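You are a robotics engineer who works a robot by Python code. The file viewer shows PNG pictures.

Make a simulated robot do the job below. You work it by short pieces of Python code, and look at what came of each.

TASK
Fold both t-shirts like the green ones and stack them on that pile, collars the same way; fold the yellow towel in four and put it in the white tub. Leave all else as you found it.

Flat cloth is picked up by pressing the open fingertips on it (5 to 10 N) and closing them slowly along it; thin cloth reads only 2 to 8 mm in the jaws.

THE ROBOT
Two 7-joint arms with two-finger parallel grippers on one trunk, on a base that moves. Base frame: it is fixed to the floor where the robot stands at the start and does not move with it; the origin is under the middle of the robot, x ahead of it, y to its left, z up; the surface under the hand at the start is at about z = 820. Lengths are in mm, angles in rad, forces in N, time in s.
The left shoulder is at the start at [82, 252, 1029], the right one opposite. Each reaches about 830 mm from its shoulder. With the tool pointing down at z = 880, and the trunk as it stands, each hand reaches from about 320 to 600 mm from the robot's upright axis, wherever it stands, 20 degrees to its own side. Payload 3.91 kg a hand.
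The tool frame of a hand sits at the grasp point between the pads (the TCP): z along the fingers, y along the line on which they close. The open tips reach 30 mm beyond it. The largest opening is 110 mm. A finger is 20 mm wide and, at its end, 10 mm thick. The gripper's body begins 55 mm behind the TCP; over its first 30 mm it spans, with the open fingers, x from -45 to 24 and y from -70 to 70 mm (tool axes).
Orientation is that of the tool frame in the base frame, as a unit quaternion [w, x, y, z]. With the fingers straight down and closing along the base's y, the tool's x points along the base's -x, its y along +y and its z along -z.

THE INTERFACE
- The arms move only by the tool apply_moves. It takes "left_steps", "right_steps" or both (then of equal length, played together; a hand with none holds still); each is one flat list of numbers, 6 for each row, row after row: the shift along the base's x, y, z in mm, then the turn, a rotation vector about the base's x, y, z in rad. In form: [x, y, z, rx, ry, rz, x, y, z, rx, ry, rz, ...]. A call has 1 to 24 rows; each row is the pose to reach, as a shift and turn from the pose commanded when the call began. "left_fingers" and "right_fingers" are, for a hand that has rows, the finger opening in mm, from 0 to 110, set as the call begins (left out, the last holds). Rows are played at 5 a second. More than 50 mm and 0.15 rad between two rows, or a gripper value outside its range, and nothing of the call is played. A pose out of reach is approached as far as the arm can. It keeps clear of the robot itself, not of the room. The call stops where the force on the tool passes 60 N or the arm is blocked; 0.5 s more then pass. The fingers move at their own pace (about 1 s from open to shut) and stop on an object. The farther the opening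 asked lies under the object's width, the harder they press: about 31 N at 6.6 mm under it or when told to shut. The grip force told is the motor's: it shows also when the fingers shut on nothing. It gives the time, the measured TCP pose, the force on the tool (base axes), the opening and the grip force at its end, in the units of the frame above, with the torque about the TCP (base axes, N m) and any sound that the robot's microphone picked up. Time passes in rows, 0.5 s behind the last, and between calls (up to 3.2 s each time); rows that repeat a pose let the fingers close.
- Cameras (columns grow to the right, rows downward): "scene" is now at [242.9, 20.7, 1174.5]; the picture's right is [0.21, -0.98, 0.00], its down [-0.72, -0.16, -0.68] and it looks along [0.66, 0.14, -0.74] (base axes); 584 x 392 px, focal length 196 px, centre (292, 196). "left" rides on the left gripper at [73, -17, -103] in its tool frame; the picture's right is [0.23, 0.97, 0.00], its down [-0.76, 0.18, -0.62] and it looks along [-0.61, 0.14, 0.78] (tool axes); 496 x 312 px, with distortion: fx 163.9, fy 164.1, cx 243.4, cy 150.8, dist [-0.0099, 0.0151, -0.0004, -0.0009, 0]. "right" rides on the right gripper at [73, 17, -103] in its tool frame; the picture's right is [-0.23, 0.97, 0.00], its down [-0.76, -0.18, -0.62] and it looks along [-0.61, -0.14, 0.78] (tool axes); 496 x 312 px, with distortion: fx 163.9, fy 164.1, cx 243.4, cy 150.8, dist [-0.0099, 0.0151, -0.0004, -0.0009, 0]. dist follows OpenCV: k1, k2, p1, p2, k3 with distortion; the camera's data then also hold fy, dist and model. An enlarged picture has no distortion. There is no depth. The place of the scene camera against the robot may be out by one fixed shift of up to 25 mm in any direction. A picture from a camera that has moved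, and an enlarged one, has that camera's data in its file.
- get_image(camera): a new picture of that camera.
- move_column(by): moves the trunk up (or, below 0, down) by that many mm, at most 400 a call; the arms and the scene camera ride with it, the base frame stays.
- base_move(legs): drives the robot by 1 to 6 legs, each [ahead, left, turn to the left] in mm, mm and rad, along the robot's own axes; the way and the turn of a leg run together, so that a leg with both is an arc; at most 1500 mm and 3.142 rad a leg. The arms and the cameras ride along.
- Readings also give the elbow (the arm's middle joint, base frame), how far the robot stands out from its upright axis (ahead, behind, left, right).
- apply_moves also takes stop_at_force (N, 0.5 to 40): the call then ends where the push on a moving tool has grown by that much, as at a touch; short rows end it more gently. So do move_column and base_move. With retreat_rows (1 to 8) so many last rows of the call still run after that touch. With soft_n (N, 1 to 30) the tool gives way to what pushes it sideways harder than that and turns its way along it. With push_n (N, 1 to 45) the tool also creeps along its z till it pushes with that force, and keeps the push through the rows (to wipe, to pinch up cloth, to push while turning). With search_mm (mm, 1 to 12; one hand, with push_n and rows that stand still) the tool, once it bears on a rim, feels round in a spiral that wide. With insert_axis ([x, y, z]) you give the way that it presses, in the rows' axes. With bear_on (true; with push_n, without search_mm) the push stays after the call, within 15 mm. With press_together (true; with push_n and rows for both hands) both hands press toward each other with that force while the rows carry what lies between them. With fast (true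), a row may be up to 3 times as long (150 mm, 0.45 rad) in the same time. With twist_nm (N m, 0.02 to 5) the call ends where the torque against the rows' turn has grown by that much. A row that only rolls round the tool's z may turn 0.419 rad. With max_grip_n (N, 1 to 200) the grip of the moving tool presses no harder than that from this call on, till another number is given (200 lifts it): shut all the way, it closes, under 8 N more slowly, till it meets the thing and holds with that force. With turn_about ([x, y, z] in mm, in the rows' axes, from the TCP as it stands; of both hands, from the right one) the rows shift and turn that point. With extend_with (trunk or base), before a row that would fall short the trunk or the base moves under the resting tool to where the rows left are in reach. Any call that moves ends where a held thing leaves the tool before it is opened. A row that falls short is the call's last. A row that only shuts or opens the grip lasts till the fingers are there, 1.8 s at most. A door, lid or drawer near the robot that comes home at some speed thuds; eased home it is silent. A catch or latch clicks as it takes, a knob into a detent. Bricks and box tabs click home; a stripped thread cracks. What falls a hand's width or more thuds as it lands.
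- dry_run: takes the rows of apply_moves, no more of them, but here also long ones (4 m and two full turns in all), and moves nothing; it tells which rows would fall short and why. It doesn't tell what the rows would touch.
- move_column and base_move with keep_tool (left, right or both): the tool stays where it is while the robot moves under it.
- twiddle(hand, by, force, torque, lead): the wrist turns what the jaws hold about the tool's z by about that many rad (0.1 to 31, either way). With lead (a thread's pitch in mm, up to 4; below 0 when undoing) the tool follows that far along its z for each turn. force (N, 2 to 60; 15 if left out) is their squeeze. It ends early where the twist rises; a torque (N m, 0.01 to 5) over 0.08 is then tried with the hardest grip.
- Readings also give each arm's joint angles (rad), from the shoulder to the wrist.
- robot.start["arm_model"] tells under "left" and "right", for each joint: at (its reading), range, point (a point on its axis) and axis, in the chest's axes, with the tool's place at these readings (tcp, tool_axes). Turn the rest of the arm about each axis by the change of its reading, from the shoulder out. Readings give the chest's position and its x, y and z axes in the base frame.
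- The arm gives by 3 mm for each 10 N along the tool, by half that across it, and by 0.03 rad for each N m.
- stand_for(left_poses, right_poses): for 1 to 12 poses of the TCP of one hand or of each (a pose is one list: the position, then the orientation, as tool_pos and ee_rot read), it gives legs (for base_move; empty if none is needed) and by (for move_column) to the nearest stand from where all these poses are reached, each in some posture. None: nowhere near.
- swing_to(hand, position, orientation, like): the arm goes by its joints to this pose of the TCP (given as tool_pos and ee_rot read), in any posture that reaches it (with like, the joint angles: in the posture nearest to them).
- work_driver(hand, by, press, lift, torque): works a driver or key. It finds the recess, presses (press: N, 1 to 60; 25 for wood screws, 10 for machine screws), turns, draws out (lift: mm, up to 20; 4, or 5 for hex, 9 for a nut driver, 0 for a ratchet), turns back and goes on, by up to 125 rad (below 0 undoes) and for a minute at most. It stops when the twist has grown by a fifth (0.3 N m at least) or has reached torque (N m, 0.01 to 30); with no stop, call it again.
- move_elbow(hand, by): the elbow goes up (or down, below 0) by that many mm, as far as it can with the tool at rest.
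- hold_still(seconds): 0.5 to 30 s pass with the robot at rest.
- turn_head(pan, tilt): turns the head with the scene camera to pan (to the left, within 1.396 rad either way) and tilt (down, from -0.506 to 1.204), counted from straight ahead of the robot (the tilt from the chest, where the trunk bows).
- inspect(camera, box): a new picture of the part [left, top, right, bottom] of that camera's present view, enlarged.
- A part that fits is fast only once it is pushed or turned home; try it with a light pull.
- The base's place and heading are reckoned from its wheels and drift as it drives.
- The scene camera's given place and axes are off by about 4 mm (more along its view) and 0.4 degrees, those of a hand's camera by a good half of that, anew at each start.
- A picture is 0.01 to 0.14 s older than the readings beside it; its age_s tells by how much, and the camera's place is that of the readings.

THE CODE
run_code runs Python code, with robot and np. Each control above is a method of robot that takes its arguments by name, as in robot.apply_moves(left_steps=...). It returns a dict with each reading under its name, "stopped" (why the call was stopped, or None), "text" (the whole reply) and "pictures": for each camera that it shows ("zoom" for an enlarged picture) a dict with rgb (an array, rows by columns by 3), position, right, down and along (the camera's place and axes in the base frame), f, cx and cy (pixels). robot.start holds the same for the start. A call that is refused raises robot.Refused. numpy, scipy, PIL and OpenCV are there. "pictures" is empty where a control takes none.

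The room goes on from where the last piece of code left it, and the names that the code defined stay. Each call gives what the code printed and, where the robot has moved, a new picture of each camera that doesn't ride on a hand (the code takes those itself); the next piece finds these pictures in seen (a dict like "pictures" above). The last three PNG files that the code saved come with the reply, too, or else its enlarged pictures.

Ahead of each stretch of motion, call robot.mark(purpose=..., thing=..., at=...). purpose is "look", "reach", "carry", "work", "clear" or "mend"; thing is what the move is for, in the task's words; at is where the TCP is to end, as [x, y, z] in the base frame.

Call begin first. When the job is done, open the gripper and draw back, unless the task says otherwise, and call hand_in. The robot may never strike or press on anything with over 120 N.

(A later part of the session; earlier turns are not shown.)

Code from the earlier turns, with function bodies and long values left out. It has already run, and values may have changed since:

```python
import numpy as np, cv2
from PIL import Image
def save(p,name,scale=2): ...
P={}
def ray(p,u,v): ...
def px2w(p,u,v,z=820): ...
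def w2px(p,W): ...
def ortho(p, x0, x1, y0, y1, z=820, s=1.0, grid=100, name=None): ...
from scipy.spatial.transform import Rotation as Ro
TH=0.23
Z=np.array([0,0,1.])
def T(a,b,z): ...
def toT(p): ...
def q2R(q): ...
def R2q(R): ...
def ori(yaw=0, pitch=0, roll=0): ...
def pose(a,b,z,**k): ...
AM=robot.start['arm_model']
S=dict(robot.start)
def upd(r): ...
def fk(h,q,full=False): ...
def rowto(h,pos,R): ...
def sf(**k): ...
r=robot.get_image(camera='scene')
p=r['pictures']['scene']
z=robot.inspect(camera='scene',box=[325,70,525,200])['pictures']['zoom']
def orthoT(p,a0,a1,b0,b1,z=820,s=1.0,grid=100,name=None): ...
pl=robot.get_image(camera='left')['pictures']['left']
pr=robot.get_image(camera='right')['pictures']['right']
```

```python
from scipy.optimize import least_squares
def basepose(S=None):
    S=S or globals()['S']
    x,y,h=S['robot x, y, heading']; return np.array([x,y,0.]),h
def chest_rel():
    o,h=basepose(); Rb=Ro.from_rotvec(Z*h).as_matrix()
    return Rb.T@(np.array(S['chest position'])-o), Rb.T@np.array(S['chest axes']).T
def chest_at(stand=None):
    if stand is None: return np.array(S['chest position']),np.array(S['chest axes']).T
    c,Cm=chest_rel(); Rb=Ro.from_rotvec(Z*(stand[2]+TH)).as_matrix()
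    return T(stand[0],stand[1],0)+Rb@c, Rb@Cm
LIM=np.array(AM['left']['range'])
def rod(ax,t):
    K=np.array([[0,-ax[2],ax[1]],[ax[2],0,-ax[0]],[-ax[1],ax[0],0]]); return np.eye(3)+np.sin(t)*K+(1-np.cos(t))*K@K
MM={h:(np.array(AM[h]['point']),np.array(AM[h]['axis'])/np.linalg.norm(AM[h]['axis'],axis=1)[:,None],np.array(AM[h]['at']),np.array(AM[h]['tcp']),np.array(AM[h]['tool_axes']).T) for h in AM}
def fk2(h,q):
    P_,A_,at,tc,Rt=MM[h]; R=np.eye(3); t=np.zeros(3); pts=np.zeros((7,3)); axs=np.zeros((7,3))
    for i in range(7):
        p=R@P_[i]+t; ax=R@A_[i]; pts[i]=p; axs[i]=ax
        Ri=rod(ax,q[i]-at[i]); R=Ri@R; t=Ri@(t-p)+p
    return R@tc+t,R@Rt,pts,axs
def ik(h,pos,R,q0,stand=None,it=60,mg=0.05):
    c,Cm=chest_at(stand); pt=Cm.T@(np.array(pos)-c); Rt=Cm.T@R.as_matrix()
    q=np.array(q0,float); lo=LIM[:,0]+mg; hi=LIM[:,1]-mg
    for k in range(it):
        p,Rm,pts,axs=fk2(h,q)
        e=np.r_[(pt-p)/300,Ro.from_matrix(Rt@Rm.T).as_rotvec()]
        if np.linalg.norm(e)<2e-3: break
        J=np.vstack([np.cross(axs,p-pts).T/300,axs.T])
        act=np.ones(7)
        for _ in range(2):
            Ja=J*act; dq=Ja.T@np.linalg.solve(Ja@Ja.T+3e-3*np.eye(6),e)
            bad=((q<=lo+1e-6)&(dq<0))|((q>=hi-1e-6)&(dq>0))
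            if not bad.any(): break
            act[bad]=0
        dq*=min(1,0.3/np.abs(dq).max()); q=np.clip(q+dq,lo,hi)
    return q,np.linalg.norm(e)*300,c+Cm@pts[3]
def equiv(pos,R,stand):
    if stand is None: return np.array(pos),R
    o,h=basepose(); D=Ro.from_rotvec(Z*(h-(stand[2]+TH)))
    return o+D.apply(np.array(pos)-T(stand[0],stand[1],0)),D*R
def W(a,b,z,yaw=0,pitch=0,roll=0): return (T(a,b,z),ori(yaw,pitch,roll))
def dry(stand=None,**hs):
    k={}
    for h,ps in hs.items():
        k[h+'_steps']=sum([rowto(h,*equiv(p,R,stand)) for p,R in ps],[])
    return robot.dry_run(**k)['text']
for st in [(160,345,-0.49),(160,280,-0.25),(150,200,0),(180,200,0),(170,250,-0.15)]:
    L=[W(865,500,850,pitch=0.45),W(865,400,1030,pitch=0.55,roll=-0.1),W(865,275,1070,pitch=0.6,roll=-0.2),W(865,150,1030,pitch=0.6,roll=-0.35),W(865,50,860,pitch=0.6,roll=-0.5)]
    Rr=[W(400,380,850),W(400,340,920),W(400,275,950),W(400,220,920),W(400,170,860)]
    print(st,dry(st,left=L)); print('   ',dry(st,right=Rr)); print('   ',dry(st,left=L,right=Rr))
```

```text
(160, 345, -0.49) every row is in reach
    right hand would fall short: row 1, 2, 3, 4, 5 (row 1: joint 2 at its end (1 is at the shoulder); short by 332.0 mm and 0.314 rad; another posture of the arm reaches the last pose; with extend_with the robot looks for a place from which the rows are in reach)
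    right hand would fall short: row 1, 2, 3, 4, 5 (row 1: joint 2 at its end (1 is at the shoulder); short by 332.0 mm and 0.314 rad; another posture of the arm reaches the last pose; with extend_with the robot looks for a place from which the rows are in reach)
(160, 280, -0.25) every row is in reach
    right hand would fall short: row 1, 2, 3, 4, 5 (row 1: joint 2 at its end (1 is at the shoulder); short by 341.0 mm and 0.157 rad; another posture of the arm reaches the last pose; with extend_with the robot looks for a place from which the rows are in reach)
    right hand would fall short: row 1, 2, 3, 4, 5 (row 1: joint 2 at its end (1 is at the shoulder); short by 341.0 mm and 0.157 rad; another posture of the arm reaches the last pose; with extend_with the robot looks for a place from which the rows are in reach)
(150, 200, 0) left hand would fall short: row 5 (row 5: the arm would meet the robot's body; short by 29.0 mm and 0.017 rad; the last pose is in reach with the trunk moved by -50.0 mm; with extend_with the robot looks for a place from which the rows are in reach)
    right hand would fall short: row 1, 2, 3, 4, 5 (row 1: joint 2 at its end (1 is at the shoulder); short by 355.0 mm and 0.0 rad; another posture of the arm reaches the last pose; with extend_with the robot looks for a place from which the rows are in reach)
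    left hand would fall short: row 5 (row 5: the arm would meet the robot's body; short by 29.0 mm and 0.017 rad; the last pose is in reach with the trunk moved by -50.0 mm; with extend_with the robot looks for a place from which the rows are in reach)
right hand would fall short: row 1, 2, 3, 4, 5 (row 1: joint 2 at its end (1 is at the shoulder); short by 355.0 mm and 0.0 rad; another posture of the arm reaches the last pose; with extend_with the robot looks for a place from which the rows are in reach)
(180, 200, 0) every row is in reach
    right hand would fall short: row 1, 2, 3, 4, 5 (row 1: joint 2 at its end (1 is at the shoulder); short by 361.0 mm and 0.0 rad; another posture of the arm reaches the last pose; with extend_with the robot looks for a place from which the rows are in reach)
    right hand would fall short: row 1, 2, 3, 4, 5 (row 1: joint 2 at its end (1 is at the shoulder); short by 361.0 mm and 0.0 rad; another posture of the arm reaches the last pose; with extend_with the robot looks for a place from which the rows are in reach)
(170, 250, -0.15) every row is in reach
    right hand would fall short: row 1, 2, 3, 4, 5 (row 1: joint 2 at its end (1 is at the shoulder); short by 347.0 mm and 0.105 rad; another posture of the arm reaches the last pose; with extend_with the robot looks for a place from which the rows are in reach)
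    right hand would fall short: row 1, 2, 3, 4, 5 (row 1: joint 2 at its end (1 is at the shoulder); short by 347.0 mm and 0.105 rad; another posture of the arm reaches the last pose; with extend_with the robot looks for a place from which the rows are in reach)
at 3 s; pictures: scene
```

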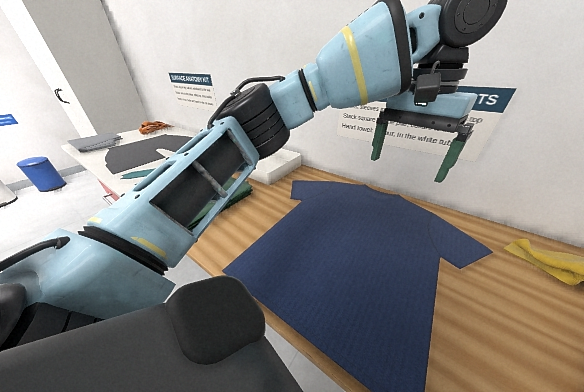

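```python
import re
def short(t):
    if 'every row' in t: return 'ok'
    return ' | '.join(re.findall(r'(\w+ hand) would fall short: (row [\d, ]+) \((row \d+: [^;]*; short by [\d.]+ mm and [\d.]+ rad)',t) and [' '.join(x) for x in re.findall(r'(\w+ hand) would fall short: (row [\d, ]+) \((row \d+: [^;]*; short by [\d.]+ mm and [\d.]+ rad)',t)] or [t])
for st in [(160,-45,0.49),(140,-45,0.35),(160,20,0.25),(130,20,0.25),(170,50,0.15),(150,50,0),(180,50,0)]:
  for yaw,pit in [(0,0),(0,-0.3),(-1.57,0),(-1.57,-0.3)]:
    N=[W(480,50,980,yaw=yaw,pitch=pit)]+[W(395,b,z,yaw=yaw,pitch=pit) for b,z in [(-80,850),(-40,920),(25,950),(80,920),(130,860)]]
    print(st,yaw,pit,short(dry(st,left=N)))
```

```text
(160, -45, 0.49) 0 0 left hand row 2, 3, 4 row 2: the arm would meet the robot's body; short by 29.0 mm and 0.0 rad
(160, -45, 0.49) 0 -0.3 left hand row 2 row 2: the arm would meet the robot's body; short by 28.0 mm and 0.0 rad
(160, -45, 0.49) -1.57 0 left hand row 2 row 2: the arm would meet the robot's body; short by 18.0 mm and 0.0 rad
(160, -45, 0.49) -1.57 -0.3 left hand row 2 row 2: the arm would meet the robot's body; short by 9.0 mm and 0.0 rad
(140, -45, 0.35) 0 0 ok
(140, -45, 0.35) 0 -0.3 ok
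(140, -45, 0.35) -1.57 0 ok
(140, -45, 0.35) -1.57 -0.3 ok
(160, 20, 0.25) 0 0 left hand row 2, 3, 4 row 2: the arm would meet the robot's body; short by 41.0 mm and 0.0 rad
(160, 20, 0.25) 0 -0.3 left hand row 2 row 2: the arm would meet the robot's body; short by 20.0 mm and 0.0 rad
(160, 20, 0.25) -1.57 0 left hand row 2 row 2: the arm would meet the robot's body; short by 30.0 mm and 0.0 rad
(160, 20, 0.25) -1.57 -0.3 ok
(130, 20, 0.25) 0 0 left hand row 2 row 2: the arm would meet the robot's body; short by 29.0 mm and 0.0 rad
(130, 20, 0.25) 0 -0.3 left hand row 2 row 2: the arm would meet the robot's body; short by 10.0 mm and 0.0 rad
(130, 20, 0.25) -1.57 0 left hand row 2 row 2: the arm would meet the robot's body; short by 20.0 mm and 0.0 rad
(130, 20, 0.25) -1.57 -0.3 ok
(170, 50, 0.15) 0 0 left hand row 2, 3, 4, 5 row 2: the arm would meet the robot's body; short by 49.0 mm and 0.0 rad
(170, 50, 0.15) 0 -0.3 left hand row 2 row 2: the arm would meet the robot's body; short by 18.0 mm and 0.0 rad
(170, 50, 0.15) -1.57 0 left hand row 2, 4 row 2: the arm would meet the robot's body; short by 41.0 mm and 0.0 rad
(170, 50, 0.15) -1.57 -0.3 left hand row 2 row 2: the arm would meet the robot's body; short by 10.0 mm and 0.0 rad
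(150, 50, 0) 0 0 ok
(150, 50, 0) 0 -0.3 ok
(150, 50, 0) -1.57 0 ok
(150, 50, 0) -1.57 -0.3 ok
(180, 50, 0) 0 0 left hand row 3, 4, 5, 6 row 3: the arm would meet the robot's body; short by 25.0 mm and 0.0 rad
(180, 50, 0) 0 -0.3 left hand row 4 row 4: the arm would meet the robot's body; short by 10.0 mm and 0.0 rad
(180, 50, 0) -1.57 0 left hand row 4, 5, 6 row 4: the arm would meet the robot's body; short by 42.0 mm and 0.0 rad
(180, 50, 0) -1.57 -0.3 ok
at 3 s; pictures: scene
```

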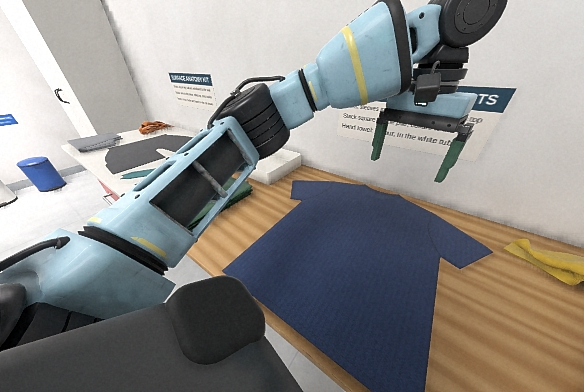

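```python
for st in [(140,345,-0.35),(140,320,-0.3),(150,250,0),(150,270,-0.1),(150,300,-0.2),(145,290,-0.25)]:
  for pit,rol in [(0.3,0),(0.5,0),(0.5,-0.3),(0.7,-0.3)]:
    L=[W(868,490,850,pitch=0.3),W(868,400,1030,pitch=0.5,roll=rol*.3),W(868,275,1060,pitch=0.6,roll=rol*.5),W(868,150,1010,pitch=pit+.1,roll=rol*.8),W(868,70,865,pitch=pit,roll=rol)]
    print(st,pit,rol,short(dry(st,left=L)))
  ms=(st[0],300-st[1],-st[2])
  N=[W(480,50,980,pitch=-.2)]+[W(390,b,z,pitch=-.2) for b,z in [(-65,850),(-40,920),(25,950),(80,920),(120,860)]]
  print('  near',short(dry(ms,left=N)))
```

```text
(140, 345, -0.35) 0.3 0 left hand row 4, 5 row 4: the arm is stretched; short by 16.0 mm and 0.017 rad
(140, 345, -0.35) 0.5 0 left hand row 5 row 5: the arm is stretched; short by 126.0 mm and 0.07 rad
(140, 345, -0.35) 0.5 -0.3 left hand row 5 row 5: the arm would meet the robot's body; short by 53.0 mm and 0.035 rad
(140, 345, -0.35) 0.7 -0.3 left hand row 5 row 5: the arm is stretched; short by 19.0 mm and 0.017 rad
  near ok
(140, 320, -0.3) 0.3 0 left hand row 4, 5 row 4: the arm is stretched; short by 13.0 mm and 0.017 rad
(140, 320, -0.3) 0.5 0 left hand row 5 row 5: the arm would meet the robot's body; short by 119.0 mm and 0.07 rad
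(140, 320, -0.3) 0.5 -0.3 left hand row 5 row 5: the arm is stretched; short by 47.0 mm and 0.035 rad
(140, 320, -0.3) 0.7 -0.3 left hand row 5 row 5: the arm would meet the robot's body; short by 12.0 mm and 0.0 rad
  near ok
(150, 250, 0) 0.3 0 left hand row 4, 5 row 4: the arm would meet the robot's body; short by 72.0 mm and 0.105 rad
(150, 250, 0) 0.5 0 left hand row 4, 5 row 4: the arm would meet the robot's body; short by 46.0 mm and 0.0 rad
(150, 250, 0) 0.5 -0.3 left hand row 5 row 5: the arm would meet the robot's body; short by 167.0 mm and 0.122 rad
(150, 250, 0) 0.7 -0.3 left hand row 5 row 5: the arm would meet the robot's body; short by 110.0 mm and 0.07 rad
  near ok
(150, 270, -0.1) 0.3 0 left hand row 4, 5 row 4: the arm would meet the robot's body; short by 42.0 mm and 0.07 rad
(150, 270, -0.1) 0.5 0 left hand row 4, 5 row 4: the arm would meet the robot's body; short by 10.0 mm and 0.0 rad
(150, 270, -0.1) 0.5 -0.3 left hand row 5 row 5: the arm would meet the robot's body; short by 98.0 mm and 0.07 rad
(150, 270, -0.1) 0.7 -0.3 left hand row 5 row 5: the arm would meet the robot's body; short by 56.0 mm and 0.052 rad
  near ok
(150, 300, -0.2) 0.3 0 left hand row 4, 5 row 4: the arm would meet the robot's body; short by 25.0 mm and 0.035 rad
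(150, 300, -0.2) 0.5 0 left hand row 5 row 5: the arm would meet the robot's body; short by 145.0 mm and 0.087 rad
(150, 300, -0.2) 0.5 -0.3 left hand row 5 row 5: the arm would meet the robot's body; short by 66.0 mm and 0.052 rad
(150, 300, -0.2) 0.7 -0.3 left hand row 5 row 5: the arm would meet the robot's body; short by 31.0 mm and 0.017 rad
  near ok
(145, 290, -0.25) 0.3 0 left hand row 5 row 5: the arm is stretched; short by 166.0 mm and 0.105 rad
(145, 290, -0.25) 0.5 0 left hand row 5 row 5: the arm would meet the robot's body; short by 94.0 mm and 0.052 rad
(145, 290, -0.25) 0.5 -0.3 left hand row 5 row 5: the arm would meet the robot's body; short by 25.0 mm and 0.017 rad
(145, 290, -0.25) 0.7 -0.3 ok
  near ok
at 3 s; pictures: scene
```

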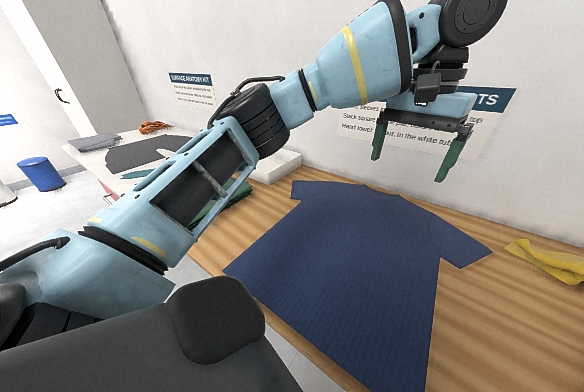

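```python
def goto(a,b,hd,**k):
    o,h=basepose(); d=Ro.from_rotvec(-Z*h).apply(T(a,b,0)-o); dh=hd+TH-h
    # a leg with a turn is an arc: correct the chord
    if abs(dh)>1e-3:
        M=np.array([[np.sin(dh),-(1-np.cos(dh))],[1-np.cos(dh),np.sin(dh)]])/dh
        d=np.linalg.solve(M,d[:2])
    r=upd(robot.base_move(legs=[[float(d[0]),float(d[1]),float(dh)]],**k))
    o,h=basepose(); print('stand',toT(o)[:2].round(1),round(h-TH,3),r['stopped']); return r
SH=np.array([-5,5,0.])
def shot(c='scene'):
    p=dict(robot.get_image(camera=c)['pictures'][c])
    if c=='scene': p['position']=np.array(p['position'])+Ro.from_rotvec(Z*basepose()[1]).apply(SH)
    return p
def zoom(box,c='scene'):
    p=dict(robot.inspect(camera=c,box=[int(x) for x in box])['pictures']['zoom'])
    if c=='scene': p['position']=np.array(p['position'])+Ro.from_rotvec(Z*basepose()[1]).apply(SH)
    return p
def mark(purpose,thing,a,b,z): robot.mark(purpose=purpose,thing=thing,at=[float(x) for x in T(a,b,z)])
mark('reach','blue t-shirt',868,490,900)
r=goto(148,285,-0.27); print(r['text'])
p=shot(); save(p,'s.png'); orthoT(p,300,1200,-300,1200,s=0.8,name='o.png')
```

```text
stand [143.7 288.3] -0.273 None
time_s: 6.6
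left_tool_pos: [653.8, 492.0, 1166.8]
left_ee_rot: [0.0, 0.02, 1.0, 0.0]
left_ft_force: [-0.1, -0.2, 0.2]
left_ft_torque: [0.02, 0.0, 0.01]
left_finger_gap: 110.0
left_grip_force: 0.1
left_joint angles: [2.356, 0.487, -1.337, 1.234, 1.714, -2.007, 0.813]
left_elbow: [450.0, 682.1, 1222.8]
right_tool_pos: [492.8, 43.1, 1142.8]
right_ee_rot: [0.001, 0.024, 1.0, 0.005]
right_ft_force: [0.2, 0.0, 0.2]
right_ft_torque: [0.0, 0.02, 0.0]
right_finger_gap: 110.0
right_grip_force: 0.1
right_joint angles: [0.087, 2.449, 0.691, 1.915, 2.356, -1.396, 0.763]
right_elbow: [247.0, -142.9, 1362.9]
trunk travel left (down, up): [-389.0, 125.0]
robot x, y, heading: [74.2, 313.5, -0.043]
stands out: [620.0, 300.0, 460.0, 530.0]
chest position: [123.6, 312.7, 1134.6]
chest axes: [[0.8839, -0.0381, -0.4661], [0.0433, 0.9991, 0.0005], [0.4656, -0.0206, 0.8847]]
head pan, tilt: [0.852, 0.6]
at 7 s; pictures: scene, s.png, o.png
```

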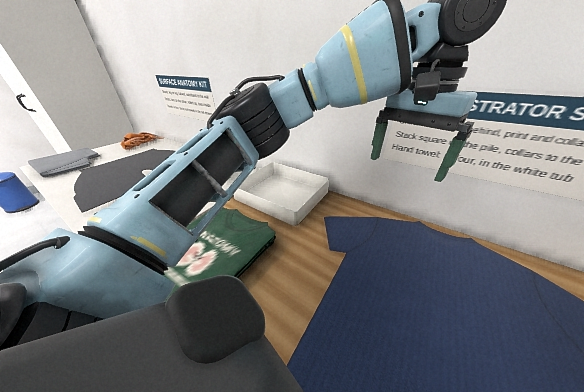

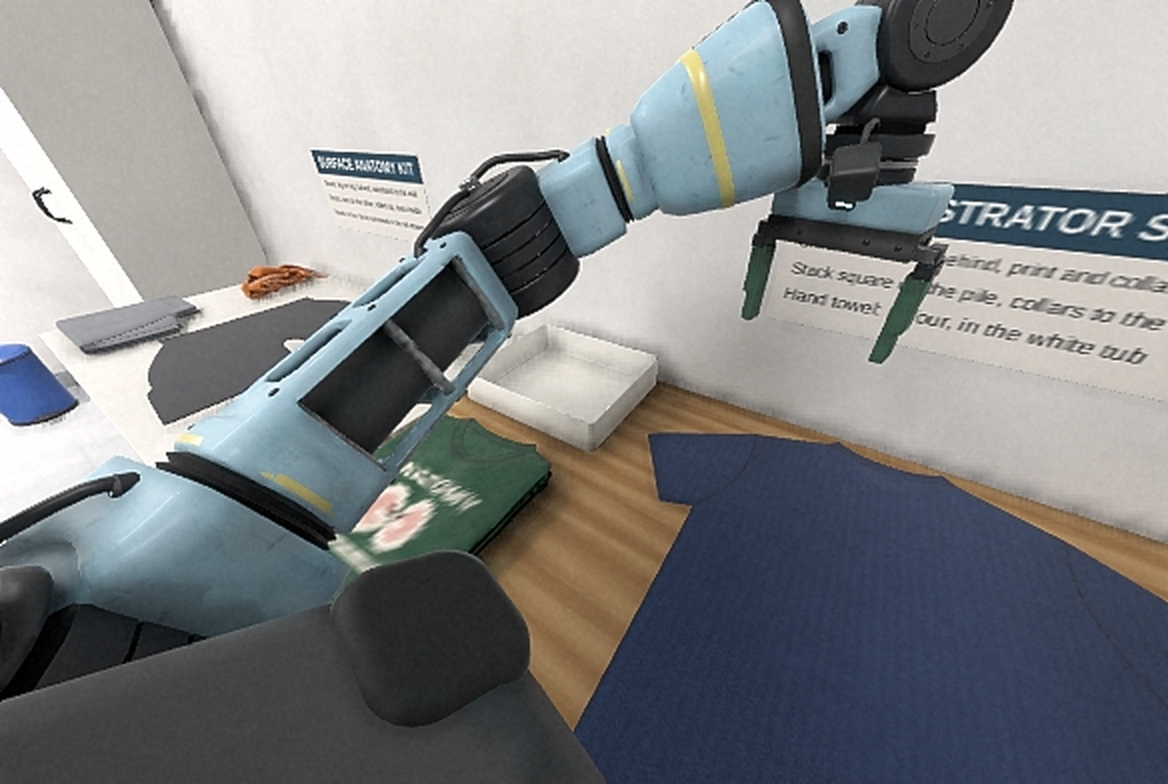

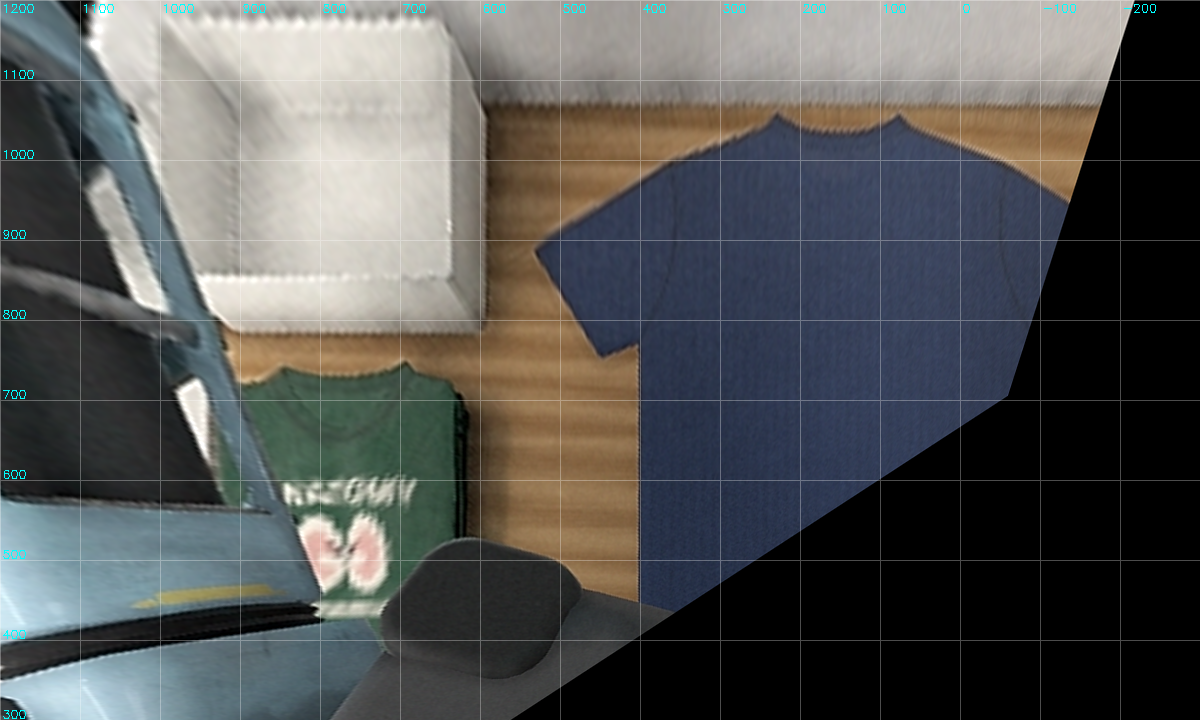

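```python
z=zoom([150,190,300,300]); save(z,'z.png',2)
orthoT(z,330,800,550,950,z=845,s=2,grid=50,name='o.png')
pl=shot('left'); orthoT(pl,300,1200,0,1100,z=820,s=1,name='l.png')
print(toT(z['position']),toT(pl['position']))
```

```text
[ 347.93452367  323.508198   1301.5       ] [ 674.11202966  333.19174879 1269.4       ]
at 7 s; pictures: z.png, o.png, l.png
```

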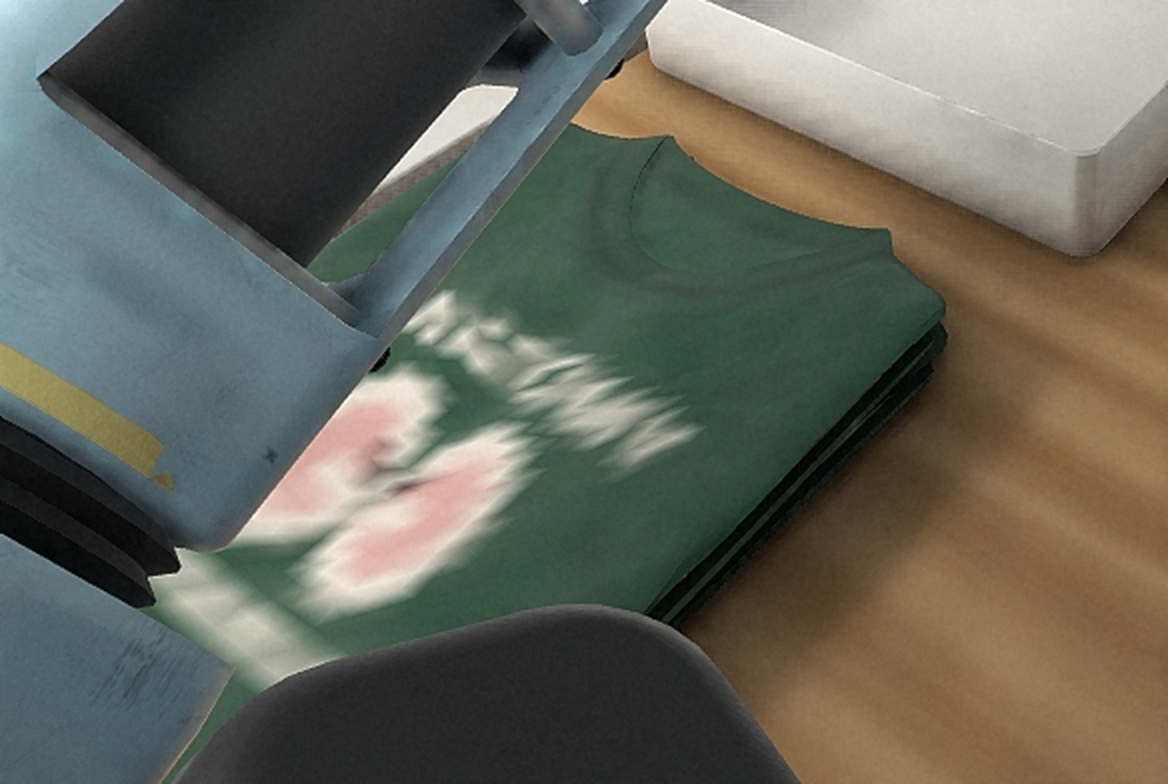

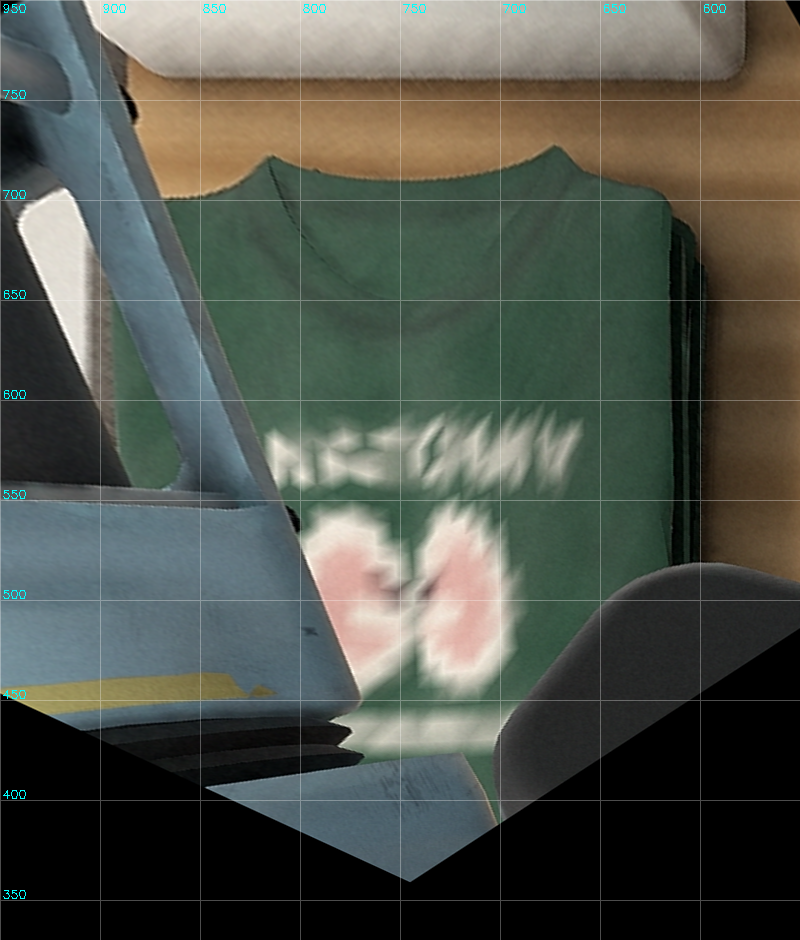

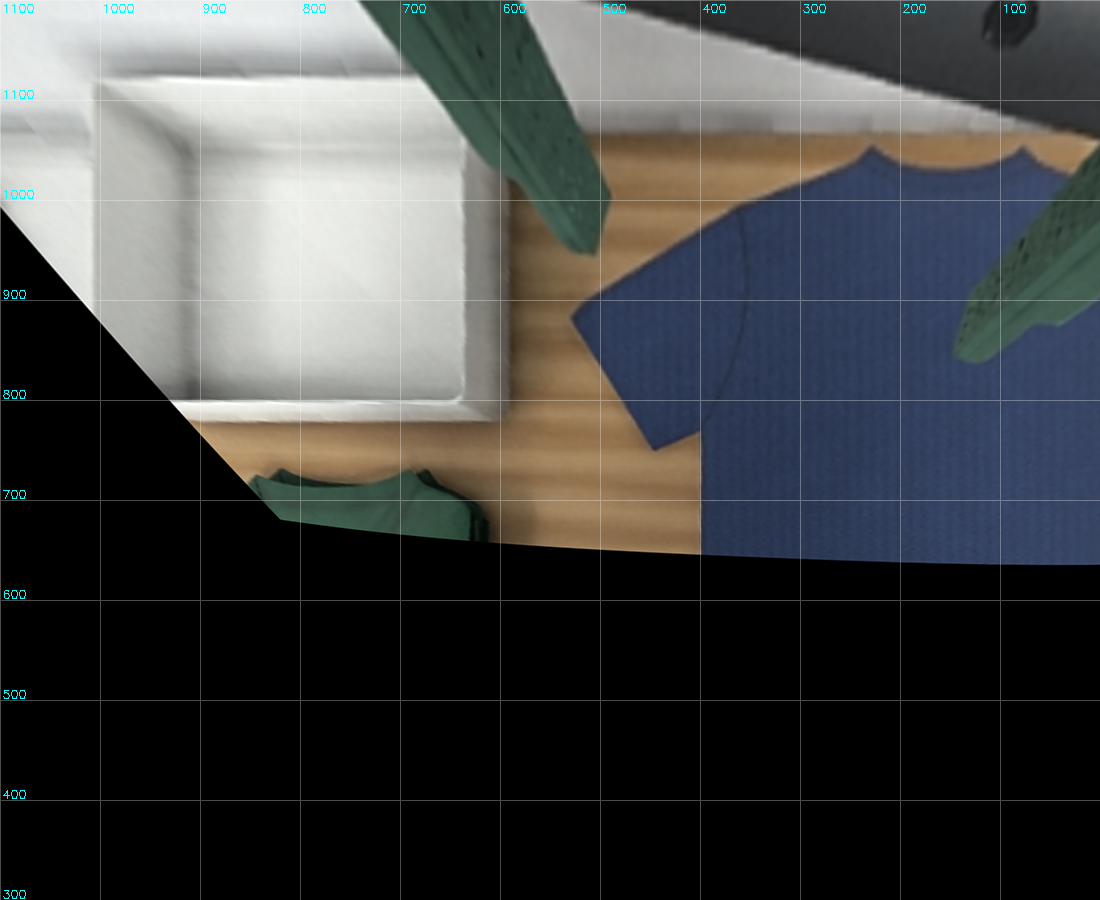

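```python
print(fk2('right',np.zeros(7))[3].round(2))
def tipW(a,b,z,yaw=0,pitch=0,roll=0):
    R=ori(yaw,pitch,roll); return (T(a,b,z)-R.apply([0,0,30]),R)
def cur(h): return (np.array(S[h+'_tool_pos'],float),q2R(S[h+'_ee_rot']))
def tip(h):
    p,R=cur(h); return toT(p+R.apply([0,0,30]))
rng=np.random.default_rng(0)
def iks(h,pose_,stand=None,n=40):
    out=[]
    for i in range(n):
        q,e,el=ik(h,*pose_,LIM[:,0]+rng.random(7)*(LIM[:,1]-LIM[:,0]),stand,it=80)
        if e<2: out.append((q,el))
    return out
for q,el in sorted(iks('right',tipW(385,362,900,pitch=-0.2),n=80),key=lambda x:x[0][0]): print(q.round(2),toT(el).round())
```

```text
[[ 0. -1.  0.]
 [-1.  0. -0.]
 [ 0.  0. -1.]
 [-0. -1. -0.]
 [ 0.  0. -1.]
 [-0. -1.  0.]
 [ 0.  0. -1.]]
[ 1.63 -0.3  -1.36  1.82  1.44 -1.94  1.82] [ 448.   76. 1002.]
[ 1.63 -0.3  -1.36  1.82  1.44 -1.94  1.82] [ 448.   75. 1003.]
[ 1.67 -0.3  -1.38  1.82  1.47 -1.9   1.82] [ 452.   72. 1013.]
[ 1.68 -0.29 -1.39  1.82  1.48 -1.88  1.82] [ 454.   71. 1017.]
[ 1.7  -0.29 -1.4   1.82 -1.64  1.86 -1.32] [ 456.   69. 1023.]
[ 1.74 -0.28 -1.43  1.82 -1.61  1.82 -1.31] [ 460.   66. 1034.]
[ 1.76 -0.28 -1.43  1.82 -1.6   1.8  -1.31] [ 461.   65. 1037.]
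[ 1.78 -0.28 -1.44  1.82 -1.59  1.78 -1.31] [ 463.   64. 1043.]
[ 2.05 -0.27 -1.6   1.82  1.76 -1.5   1.8 ] [ 474.   57. 1124.]
[ 2.13 -0.27 -1.64  1.82  1.82 -1.42  1.79] [ 473.   58. 1147.]
[ 2.25 -0.28 -1.71  1.82 -1.23  1.3  -1.39] [ 468.   63. 1180.]
[ 2.28 -0.29 -1.72  1.82  1.94 -1.27  1.74] [ 466.   65. 1190.]
[ 2.29 -0.29 -1.73  1.82 -1.2   1.26 -1.41] [ 466.   65. 1193.]
[ 2.31 -0.29 -1.74  1.82  1.96 -1.24  1.73] [ 465.   67. 1198.]
[ 2.35 -0.3  -1.76  1.82  1.99 -1.21  1.71] [ 462.   69. 1208.]
[ 2.57 -0.35 -1.88  1.82 -0.92  1.   -1.57] [ 436.   93. 1267.]
[ 2.57 -0.35 -1.88  1.82 -0.92  1.   -1.57] [ 436.   93. 1267.]
[ 2.57 -0.35 -1.88  1.82  2.22 -1.    1.58] [ 436.   93. 1267.]
at 7 s; pictures: none, as the robot has not moved
```

```python
tgt=tipW(392,345,910,pitch=-0.2)
q1,e,el=ik('right',*tgt,[1.95,-0.27,-1.55,1.82,1.68,-1.6,1.8]); print(q1.round(2),e,toT(el).round())
q0=np.array(S['right_joint angles']); c,Cm=chest_at()
for s in np.linspace(0,1,7):
    p_,R_,pts,_=fk2('right',q0+(q1-q0)*s); print(toT(c+Cm@p_).round(),toT(c+Cm@pts[3]).round())
ms=(143.7,300-288.3,0.273)
N=[tipW(480,50,950,pitch=-.2)]+[tipW(385,300-b,z,pitch=-.2) for b,z in [(362,900),(362,820),(340,890),(289,915),(250,890),(216,830)]]
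print('mirror near',short(dry(ms,left=N)))
```

```text
[ 1.97 -0.22 -1.52  1.85  1.7  -1.62  1.81] 0.005168938715173078 [ 474.   40. 1099.]
[ 490.  -70. 1143.] [ 208. -196. 1363.]
[ 436. -203. 1120.] [ 100. -269. 1271.]
[ 426. -216. 1025.] [  80. -300. 1127.]
[ 479. -108.  953.] [ 162. -282. 1005.]
[519.  74. 952.] [ 302. -214.  962.]
[480. 249. 970.] [ 425. -101. 1008.]
[398. 345. 939.] [ 474.   40. 1099.]
mirror near left hand row 2 row 2: the arm would meet the robot's body; short by 8.0 mm and 0.0 rad
at 7 s; pictures: scene
```

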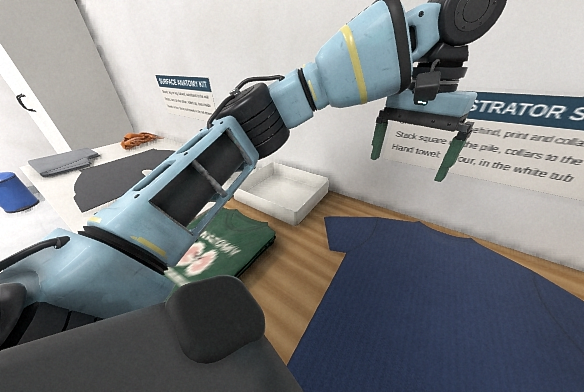

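```python
mark('reach','blue t-shirt',385,362,850)
tgt=tipW(400,330,905,pitch=-0.2)
r=upd(robot.swing_to(hand='right',position=[float(x) for x in tgt[0]],orientation=[float(x) for x in R2q(tgt[1])],like=[1.97,-0.2,-1.52,1.85,1.7,-1.62,1.8]))
print(r['text']); print(tip('right'))
pr=shot('right'); save(pr,'r.png'); orthoT(pr,300,800,100,700,s=1.5,grid=50,name='o.png')
```

```text
Traceback (most recent call last):
  File "code17", line 4, in <module>
    r=upd(robot.swing_to(hand='right',position=[float(x) for x in tgt[0]],orientation=[float(x) for x in R2q(tgt[1])],like=[1.97,-0.2,-1.52,1.85,1.7,-1.62,1.8]))
          ~~~~~~~~~~~~~~^^^^^^^^^^^^^^^^^^^^^^^^^^^^^^^^^^^^^^^^^^^^^^^^^^^^^^^^^^^^^^^^^^^^^^^^^^^^^^^^^^^^^^^^^^^^^^^^^^^^^^^^^^^^^^^^^^^^^^^^^^^^^^^^^^^^^^^^
Refused: it found no way there; nothing moved
at 7 s; pictures: scene
```

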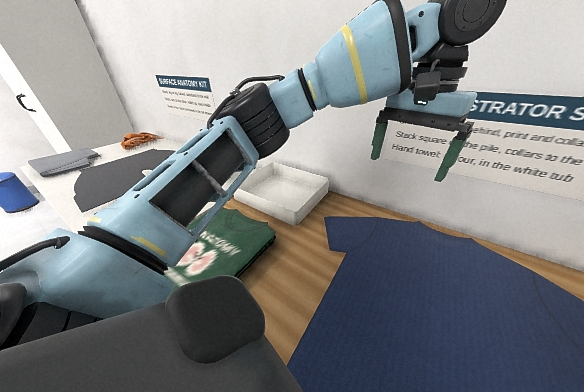

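```python
def swingcheck(h,q0,q1):
    c,Cm=chest_at(); Ps=np.array([c+Cm@fk2(h,q0+(q1-q0)*s)[0] for s in np.linspace(0,1,21)])
    El=np.array([c+Cm@fk2(h,q0+(q1-q0)*s)[2][3] for s in np.linspace(0,1,21)])
    d=Ps[-1]-Ps[0]; t=np.clip((Ps-Ps[0])@d/(d@d),0,1); dev=np.linalg.norm(Ps-Ps[0]-t[:,None]*d,axis=1).max()
    return round(dev),round(min(Ps[0,2],Ps[-1,2])-Ps[:,2].min()),round(El[:,2].min())
for tg in [(470,200,930),(470,100,930),(470,0,930),(450,-80,940),(420,100,900),(400,0,900)]:
    for qi in [[1.95,0.3,-1.5,1.85,1.68,-1.6,1.3],[1.6,0.6,-1.2,1.85,1.5,-1.9,1.0],[2.3,0.5,-1.8,1.85,1.9,-1.3,1.0]]:
        q1,e,el=ik('right',*tipW(*tg,pitch=-0.1),qi); print(tg,q1.round(2),round(e),swingcheck('right',q0,q1))
```

```text
(470, 200, 930) [ 2.04  0.23 -1.49  2.02  1.7  -1.66  1.53] 0 (193, 0, 1014)
(470, 200, 930) [ 1.76  0.17 -1.23  2.02  1.53 -1.96  1.54] 0 (219, 30, 972)
(470, 200, 930) [ 2.38  0.2  -1.8   2.02  1.9  -1.31  1.45] 0 (171, 0, 1048)
(470, 100, 930) [ 2.04  0.53 -1.47  2.15  1.7  -1.68  1.35] 0 (197, 0, 1045)
(470, 100, 930) [ 1.75  0.47 -1.17  2.15  1.58 -1.96  1.37] 0 (214, 16, 1003)
(470, 100, 930) [ 2.4   0.5  -1.85  2.15  1.87 -1.35  1.28] 0 (180, 0, 1074)
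(470, 0, 930) [ 2.03  0.83 -1.46  2.17  1.69 -1.71  1.08] 0 (206, 1, 1075)
(470, 0, 930) [ 1.71  0.75 -1.08  2.17  1.58 -1.96  1.1 ] 0 (213, 8, 1033)
(470, 0, 930) [ 2.41  0.8  -1.9   2.17  1.82 -1.43  1.03] 0 (198, 0, 1098)
(450, -80, 940) [ 2.03  1.06 -1.43  2.18  1.71 -1.74  0.85] 0 (194, 1, 1099)
(450, -80, 940) [ 1.68  1.   -1.02  2.18  1.62 -1.94  0.87] 0 (189, 3, 1062)
(450, -80, 940) [ 2.45  1.04 -1.92  2.18  1.8  -1.53  0.81] 0 (196, 2, 1117)
(420, 100, 900) [ 1.98  0.58 -1.52  2.33  1.63 -1.63  1.47] 0 (197, 0, 1042)
(420, 100, 900) [ 1.64  0.52 -1.19  2.33  1.52 -1.94  1.48] 0 (213, 9, 991)
(420, 100, 900) [ 2.37  0.53 -1.91  2.33  1.76 -1.28  1.43] 0 (179, 0, 1073)
(400, 0, 900) [ 1.97  0.95 -1.5   2.42  1.63 -1.65  1.2 ] 0 (190, 0, 1080)
(400, 0, 900) [ 1.6   0.89 -1.09  2.42  1.56 -1.89  1.2 ] 0 (190, 1, 1032)
(400, 0, 900) [ 2.4   0.91 -1.97  2.42  1.71 -1.37  1.17] 0 (187, 0, 1104)
at 7 s; pictures: none, as the robot has not moved
```

```python
def swing(h,pose_,like):
    return upd(robot.swing_to(hand=h,position=[float(x) for x in pose_[0]],orientation=[float(x) for x in R2q(pose_[1])],like=[float(x) for x in like]))
mark('reach','blue t-shirt',385,362,850)
r=swing('right',tipW(470,200,930,pitch=-0.1),[2.25,0.22,-1.68,2.02,1.82,-1.45,1.48])
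print(r['text']); print(tip('right'))
pr=shot('right'); save(pr,'r.png'); orthoT(pr,300,800,100,700,s=1.5,grid=50,name='o.png')
```

```text
Traceback (most recent call last):
  File "code19", line 5, in <module>
    r=swing('right',tipW(470,200,930,pitch=-0.1),[2.25,0.22,-1.68,2.02,1.82,-1.45,1.48])
  File "code19", line 3, in swing
    return upd(robot.swing_to(hand=h,position=[float(x) for x in pose_[0]],orientation=[float(x) for x in R2q(pose_[1])],like=[float(x) for x in like]))
               ~~~~~~~~~~~~~~^^^^^^^^^^^^^^^^^^^^^^^^^^^^^^^^^^^^^^^^^^^^^^^^^^^^^^^^^^^^^^^^^^^^^^^^^^^^^^^^^^^^^^^^^^^^^^^^^^^^^^^^^^^^^^^^^^^^^^^^^^
Refused: it found no way there; nothing moved
at 7 s; pictures: scene
```

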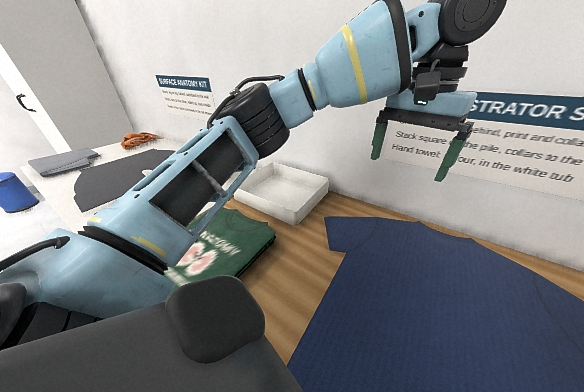

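```python
res=[]
for a in [420,480,540,600]:
  for b in [-250,-150,-50,50,150,250]:
    for z_ in [950,1020,1100]:
      for qi in [[2.0,0.6,-1.5,1.85,1.68,-1.6,1.3],[2.5,0.7,-2.0,1.85,1.9,-1.3,1.0],[2.8,0.9,-2.2,1.85,2.1,-1.3,0.8]]:
        q1,e,el=ik('right',*tipW(a,b,z_,pitch=-0.1),qi)
        if e<2: res.append((swingcheck('right',q0,q1),(a,b,z_),q1))
res.sort(key=lambda x:x[0][0])
for x in res[:25]: print(x[0],x[1],x[2].round(2))
```

```text
(121, 11, 1131) (420, -250, 1020) [ 2.22  1.35 -1.41  1.88  1.74 -1.96  0.3 ]
(126, 26, 1132) (420, -250, 1020) [ 2.78  1.32 -2.06  1.88  1.82 -1.82  0.27]
(126, 30, 1131) (420, -250, 1020) [ 2.91  1.3  -2.23  1.88  1.85 -1.78  0.25]
(127, 42, 1137) (420, -150, 1100) [ 2.69  1.17 -1.7   1.99  2.05 -1.96  0.62]
(127, 46, 1137) (420, -150, 1100) [ 2.88  1.14 -1.94  1.99  2.08 -1.88  0.57]
(127, 47, 1137) (420, -150, 1100) [ 2.91  1.14 -1.97  1.99  2.09 -1.87  0.57]
(136, 10, 1126) (420, -150, 1020) [ 2.19  1.24 -1.35  2.11  1.86 -1.92  0.65]
(139, 0, 1076) (420, 250, 1020) [ 2.83  0.06 -1.83  2.02  2.36 -1.14  1.38]
(141, 0, 1097) (420, 150, 1020) [ 2.86  0.35 -1.94  2.2   2.3  -1.18  1.25]
(141, 0, 1060) (420, 250, 950) [ 2.72 -0.   -1.92  2.08  2.19 -1.01  1.48]
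(141, 83, 1131) (480, -250, 1100) [ 2.92  1.03 -2.19  1.57  1.99 -1.83  0.17]
(143, 20, 1132) (420, -150, 1020) [ 2.92  1.18 -2.2   2.11  1.97 -1.66  0.56]
(144, 18, 1133) (420, -150, 1020) [ 2.77  1.21 -2.03  2.11  1.94 -1.72  0.59]
(144, 0, 1083) (420, 150, 950) [ 2.74  0.3  -2.03  2.26  2.11 -1.04  1.36]
(144, 0, 1066) (420, 250, 1020) [ 2.65  0.1  -1.68  2.02  2.21 -1.29  1.52]
(145, 76, 1132) (480, -250, 1100) [ 2.78  1.07 -1.99  1.57  1.92 -1.9   0.2 ]
(146, 0, 1090) (420, 150, 1020) [ 2.67  0.4  -1.76  2.2   2.18 -1.33  1.38]
(146, 0, 1088) (420, 250, 1100) [ 2.92  0.12 -1.72  1.9   2.49 -1.34  1.31]
(147, 0, 1107) (420, 150, 1100) [ 2.92  0.4  -1.79  2.07  2.44 -1.4   1.2 ]
(147, 70, 1131) (480, -250, 1100) [ 2.68  1.09 -1.84  1.57  1.88 -1.95  0.22]
(148, 0, 1080) (420, 250, 1100) [ 2.78  0.13 -1.59  1.9   2.38 -1.44  1.42]
(148, 48, 1128) (480, -250, 1020) [ 2.85  1.09 -2.29  1.69  1.93 -1.65  0.19]
(149, 0, 1103) (420, 150, 1100) [ 2.8   0.42 -1.67  2.07  2.37 -1.48  1.29]
(149, 0, 1050) (420, 250, 950) [ 2.53  0.05 -1.79  2.08  2.03 -1.19  1.6 ]
(151, 1, 1124) (420, -250, 950) [ 2.06  1.39 -1.45  1.94  1.65 -1.79  0.28]
at 7 s; pictures: none, as the robot has not moved
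```

```python
mark('reach','blue t-shirt',385,362,850)
for tg,lk in [((420,250,950),[2.53,0.05,-1.79,2.08,2.03,-1.19,1.6]),((420,150,950),[2.6,0.33,-1.93,2.26,2.0,-1.15,1.42]),((420,150,1020),[2.67,0.4,-1.76,2.2,2.18,-1.33,1.38]),((420,-150,1020),[2.19,1.24,-1.35,2.11,1.86,-1.92,0.65]),((420,-250,1020),[2.22,1.35,-1.41,1.88,1.74,-1.96,0.3])]:
    try:
        r=swing('right',tipW(*tg,pitch=-0.1),lk); print(tg,r['text']); break
    except robot.Refused as ex: print(tg,ex)
print(tip('right'))
```

```text
(420, 250, 950) it found no way there; nothing moved
(420, 150, 950) it found no way there; nothing moved
(420, 150, 1020) it found no way there; nothing moved
(420, -150, 1020) time_s: 11.6
left_tool_pos: [653.9, 492.9, 1166.7]
left_ee_rot: [0.0, 0.02, 1.0, 0.0]
left_ft_force: [-0.1, 0.1, 0.0]
left_ft_torque: [-0.02, -0.01, 0.0]
left_finger_gap: 110.0
left_grip_force: 0.0
left_joint angles: [2.361, 0.489, -1.349, 1.236, 1.721, -2.0, 0.812]
left_elbow: [448.9, 681.9, 1224.9]
right_tool_pos: [445.9, -49.3, 1049.8]
right_ee_rot: [-0.051, -0.116, 0.992, -0.006]
right_ft_force: [0.2, 0.0, 0.0]
right_ft_torque: [0.0, 0.03, 0.0]
right_finger_gap: 110.0
right_grip_force: 0.1
right_joint angles: [2.128, 1.232, -1.281, 2.11, 1.847, -1.944, 0.658]
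right_elbow: [254.2, -249.0, 1144.0]
trunk travel left (down, up): [-389.0, 125.0]
robot x, y, heading: [74.3, 313.7, -0.043]
stands out: [620.0, 300.0, 460.0, 630.0]
chest position: [123.8, 313.3, 1135.2]
chest axes: [[0.8843, -0.0383, -0.4654], [0.0433, 0.9991, 0.0], [0.465, -0.0202, 0.8851]]
head pan, tilt: [0.852, 0.6]
[ 419.84177494 -149.6677477  1019.95819516]
at 12 s; pictures: scene
```

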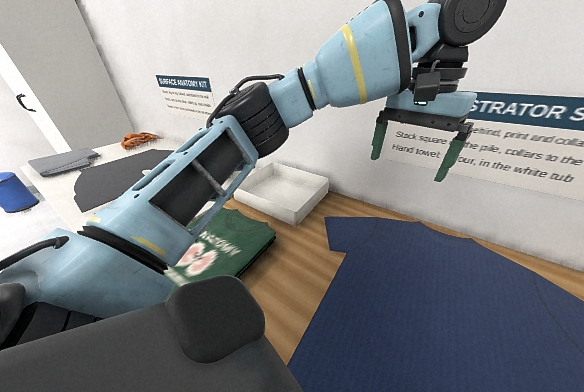

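```python
from scipy.interpolate import PchipInterpolator
from scipy.spatial.transform import Slerp
def plan(paths,step=42,astep=0.13,ease=True):
    # paths: {hand:[pose,...]} equal counts; returns dense {hand:[pose]} starting after the current pose
    hs=list(paths); full={h:[cur(h)]+list(paths[h]) for h in hs}; n=len(full[hs[0]])
    seg=np.array([max(max(np.linalg.norm(full[h][i+1][0]-full[h][i][0])/step,(full[h][i+1][1]*full[h][i][1].inv()).magnitude()/astep) for h in hs) for i in range(n-1)])+1e-3
    t=np.r_[0,np.cumsum(seg)]
    F={h:(PchipInterpolator(t,np.array([p for p,_ in full[h]])),Slerp(t,Ro.concatenate([R for _,R in full[h]]))) for h in hs}
    N=max(1,int(np.ceil(t[-1])))
    while True:
        w=np.ones(N)
        if ease and N>=3: w[0]=0.55; w[-1]=0.45
        ts=np.clip(np.cumsum(w)/w.sum()*t[-1],0,t[-1])
        out={h:[(F[h][0](x),F[h][1](x)) for x in ts] for h in hs}
        ok=all(np.linalg.norm(b_[0]-a_[0])<=min(48,step*1.15) and (b_[1]*a_[1].inv()).magnitude()<=min(0.143,astep*1.15) for h in hs for a_,b_ in zip([cur(h)]+out[h][:-1],out[h]))
        if ok: return out
        N+=1
def status(r):
    s=''
    for h in ['left','right']:
        s+=f" {h[0]}: tip {tip(h).round(1)} F {np.round(toT(S[h+'_ft_force']),1)} gap {S[h+'_finger_gap']} |"
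    extra=[l for l in r['text'].split('\n') if not re.match(r'(time_s|left_|right_|trunk travel|robot x|stands out|chest |head pan)',l)]
    print(f"t={S['time_s']}",s,r['stopped'] or '',' '.join(extra))
def play(rows,lf=None,rf=None,hold=0,**k):
    hs=list(rows); rows={h:list(rows[h])+[rows[h][-1]]*hold for h in hs}; N=len(rows[hs[0]]); nc=int(np.ceil(N/24)); per=int(np.ceil(N/nc))
    for i in range(0,N,per):
        kk=dict(k)
        for h in hs: kk[h+'_steps']=sum([rowto(h,p,R) for p,R in rows[h][i:i+per]],[])
        if i==0:
            if lf is not None: kk['left_fingers']=lf
            if rf is not None: kk['right_fingers']=rf
        r=upd(robot.apply_moves(**kk)); status(r)
        if r['stopped']: break
    return r
def move(left=None,right=None,lf=None,rf=None,step=42,astep=0.13,hold=0,**k):
    paths={h:v for h,v in (('left',left),('right',right)) if v is not None}
    return play(plan(paths,step,astep),lf,rf,hold,**k)
def arc(a,b0,bf,n=8,zs=822,ze=830,flat=0.85,p0=0,p1=0,r0=0,r1=0,yaw=0,pm=0):
    out=[]
    for s in np.linspace(0,1,n+1)[1:]:
        th=np.pi*s; R_=b0-bf
        out.append(tipW(a,bf+R_*np.cos(th),zs+(ze-zs)*s+abs(R_)*flat*np.sin(th),yaw=yaw,pitch=p0+(p1-p0)*s+pm*np.sin(th),roll=r0+(r1-r0)*s*s))
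    return out
for p0 in [0.2,0.3]:
  for p1,r1 in [(0.6,-0.2),(0.7,-0.3),(0.75,-0.1)]:
    L=[tipW(830,450,960,pitch=p0),tipW(868,488,860,pitch=p0),tipW(868,488,820,pitch=p0)]+arc(868,466,289,p0=p0,p1=p1,r1=r1)+[tipW(868,60,832,pitch=p1+.05,roll=r1-.1)]
    Rr=[tipW(430,150,930,pitch=-.15),tipW(388,368,860,pitch=-.2),tipW(388,368,820,pitch=-.2)]+arc(388,350,289,p0=-.2,p1=-.2,r1=0.3)+[tipW(388,175,830,pitch=-.2,roll=.3)]
    print(p0,p1,r1,short(dry(left=L,right=Rr)))
```

```text
0.2 0.6 -0.2 ok
0.2 0.7 -0.3 ok
0.2 0.75 -0.1 ok
0.3 0.6 -0.2 ok
0.3 0.7 -0.3 ok
0.3 0.75 -0.1 ok
at 12 s; pictures: scene
```

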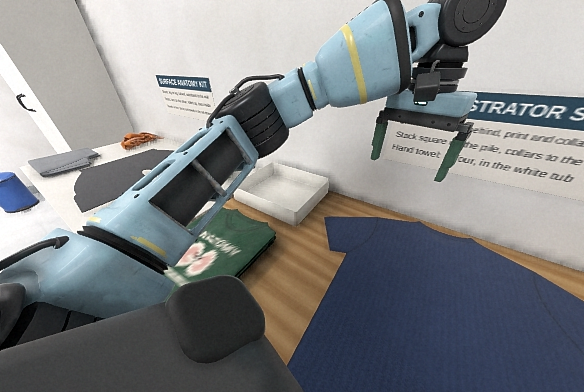

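```python
mark('reach','blue t-shirt',868,488,850)
upd(robot.turn_head(pan=0.2,tilt=0.9))
r=move(left=[tipW(830,450,960,pitch=0.2),tipW(866,488,838,pitch=0.2)],right=[tipW(425,190,925,pitch=-.15),tipW(388,366,838,pitch=-.2)],lf=45,rf=40)
pl=shot('left'); pr=shot('right'); save(pl,'l.png'); save(pr,'r.png')
a_=orthoT(pl,750,1000,370,620,z=821,s=2.4,grid=50); b_=orthoT(pr,300,550,250,500,z=821,s=2.4,grid=50)
Image.fromarray(np.hstack([a_[:600,:600],b_[:600,:600]])).save('o.png')
```

```text
t=16.3  l: tip [866.6 488.  837.5] F [0.1 0.2 0.3] gap 44.8 | r: tip [387.9 365.6 837.7] F [-0.1 -0.1  0.1] gap 39.6 |  left joints allow a turn about the tool's z of: [3.665, -2.269] right joints allow a turn about the tool's z of: [1.222, -4.712]
at 16 s; pictures: scene, l.png, r.png, o.png
```

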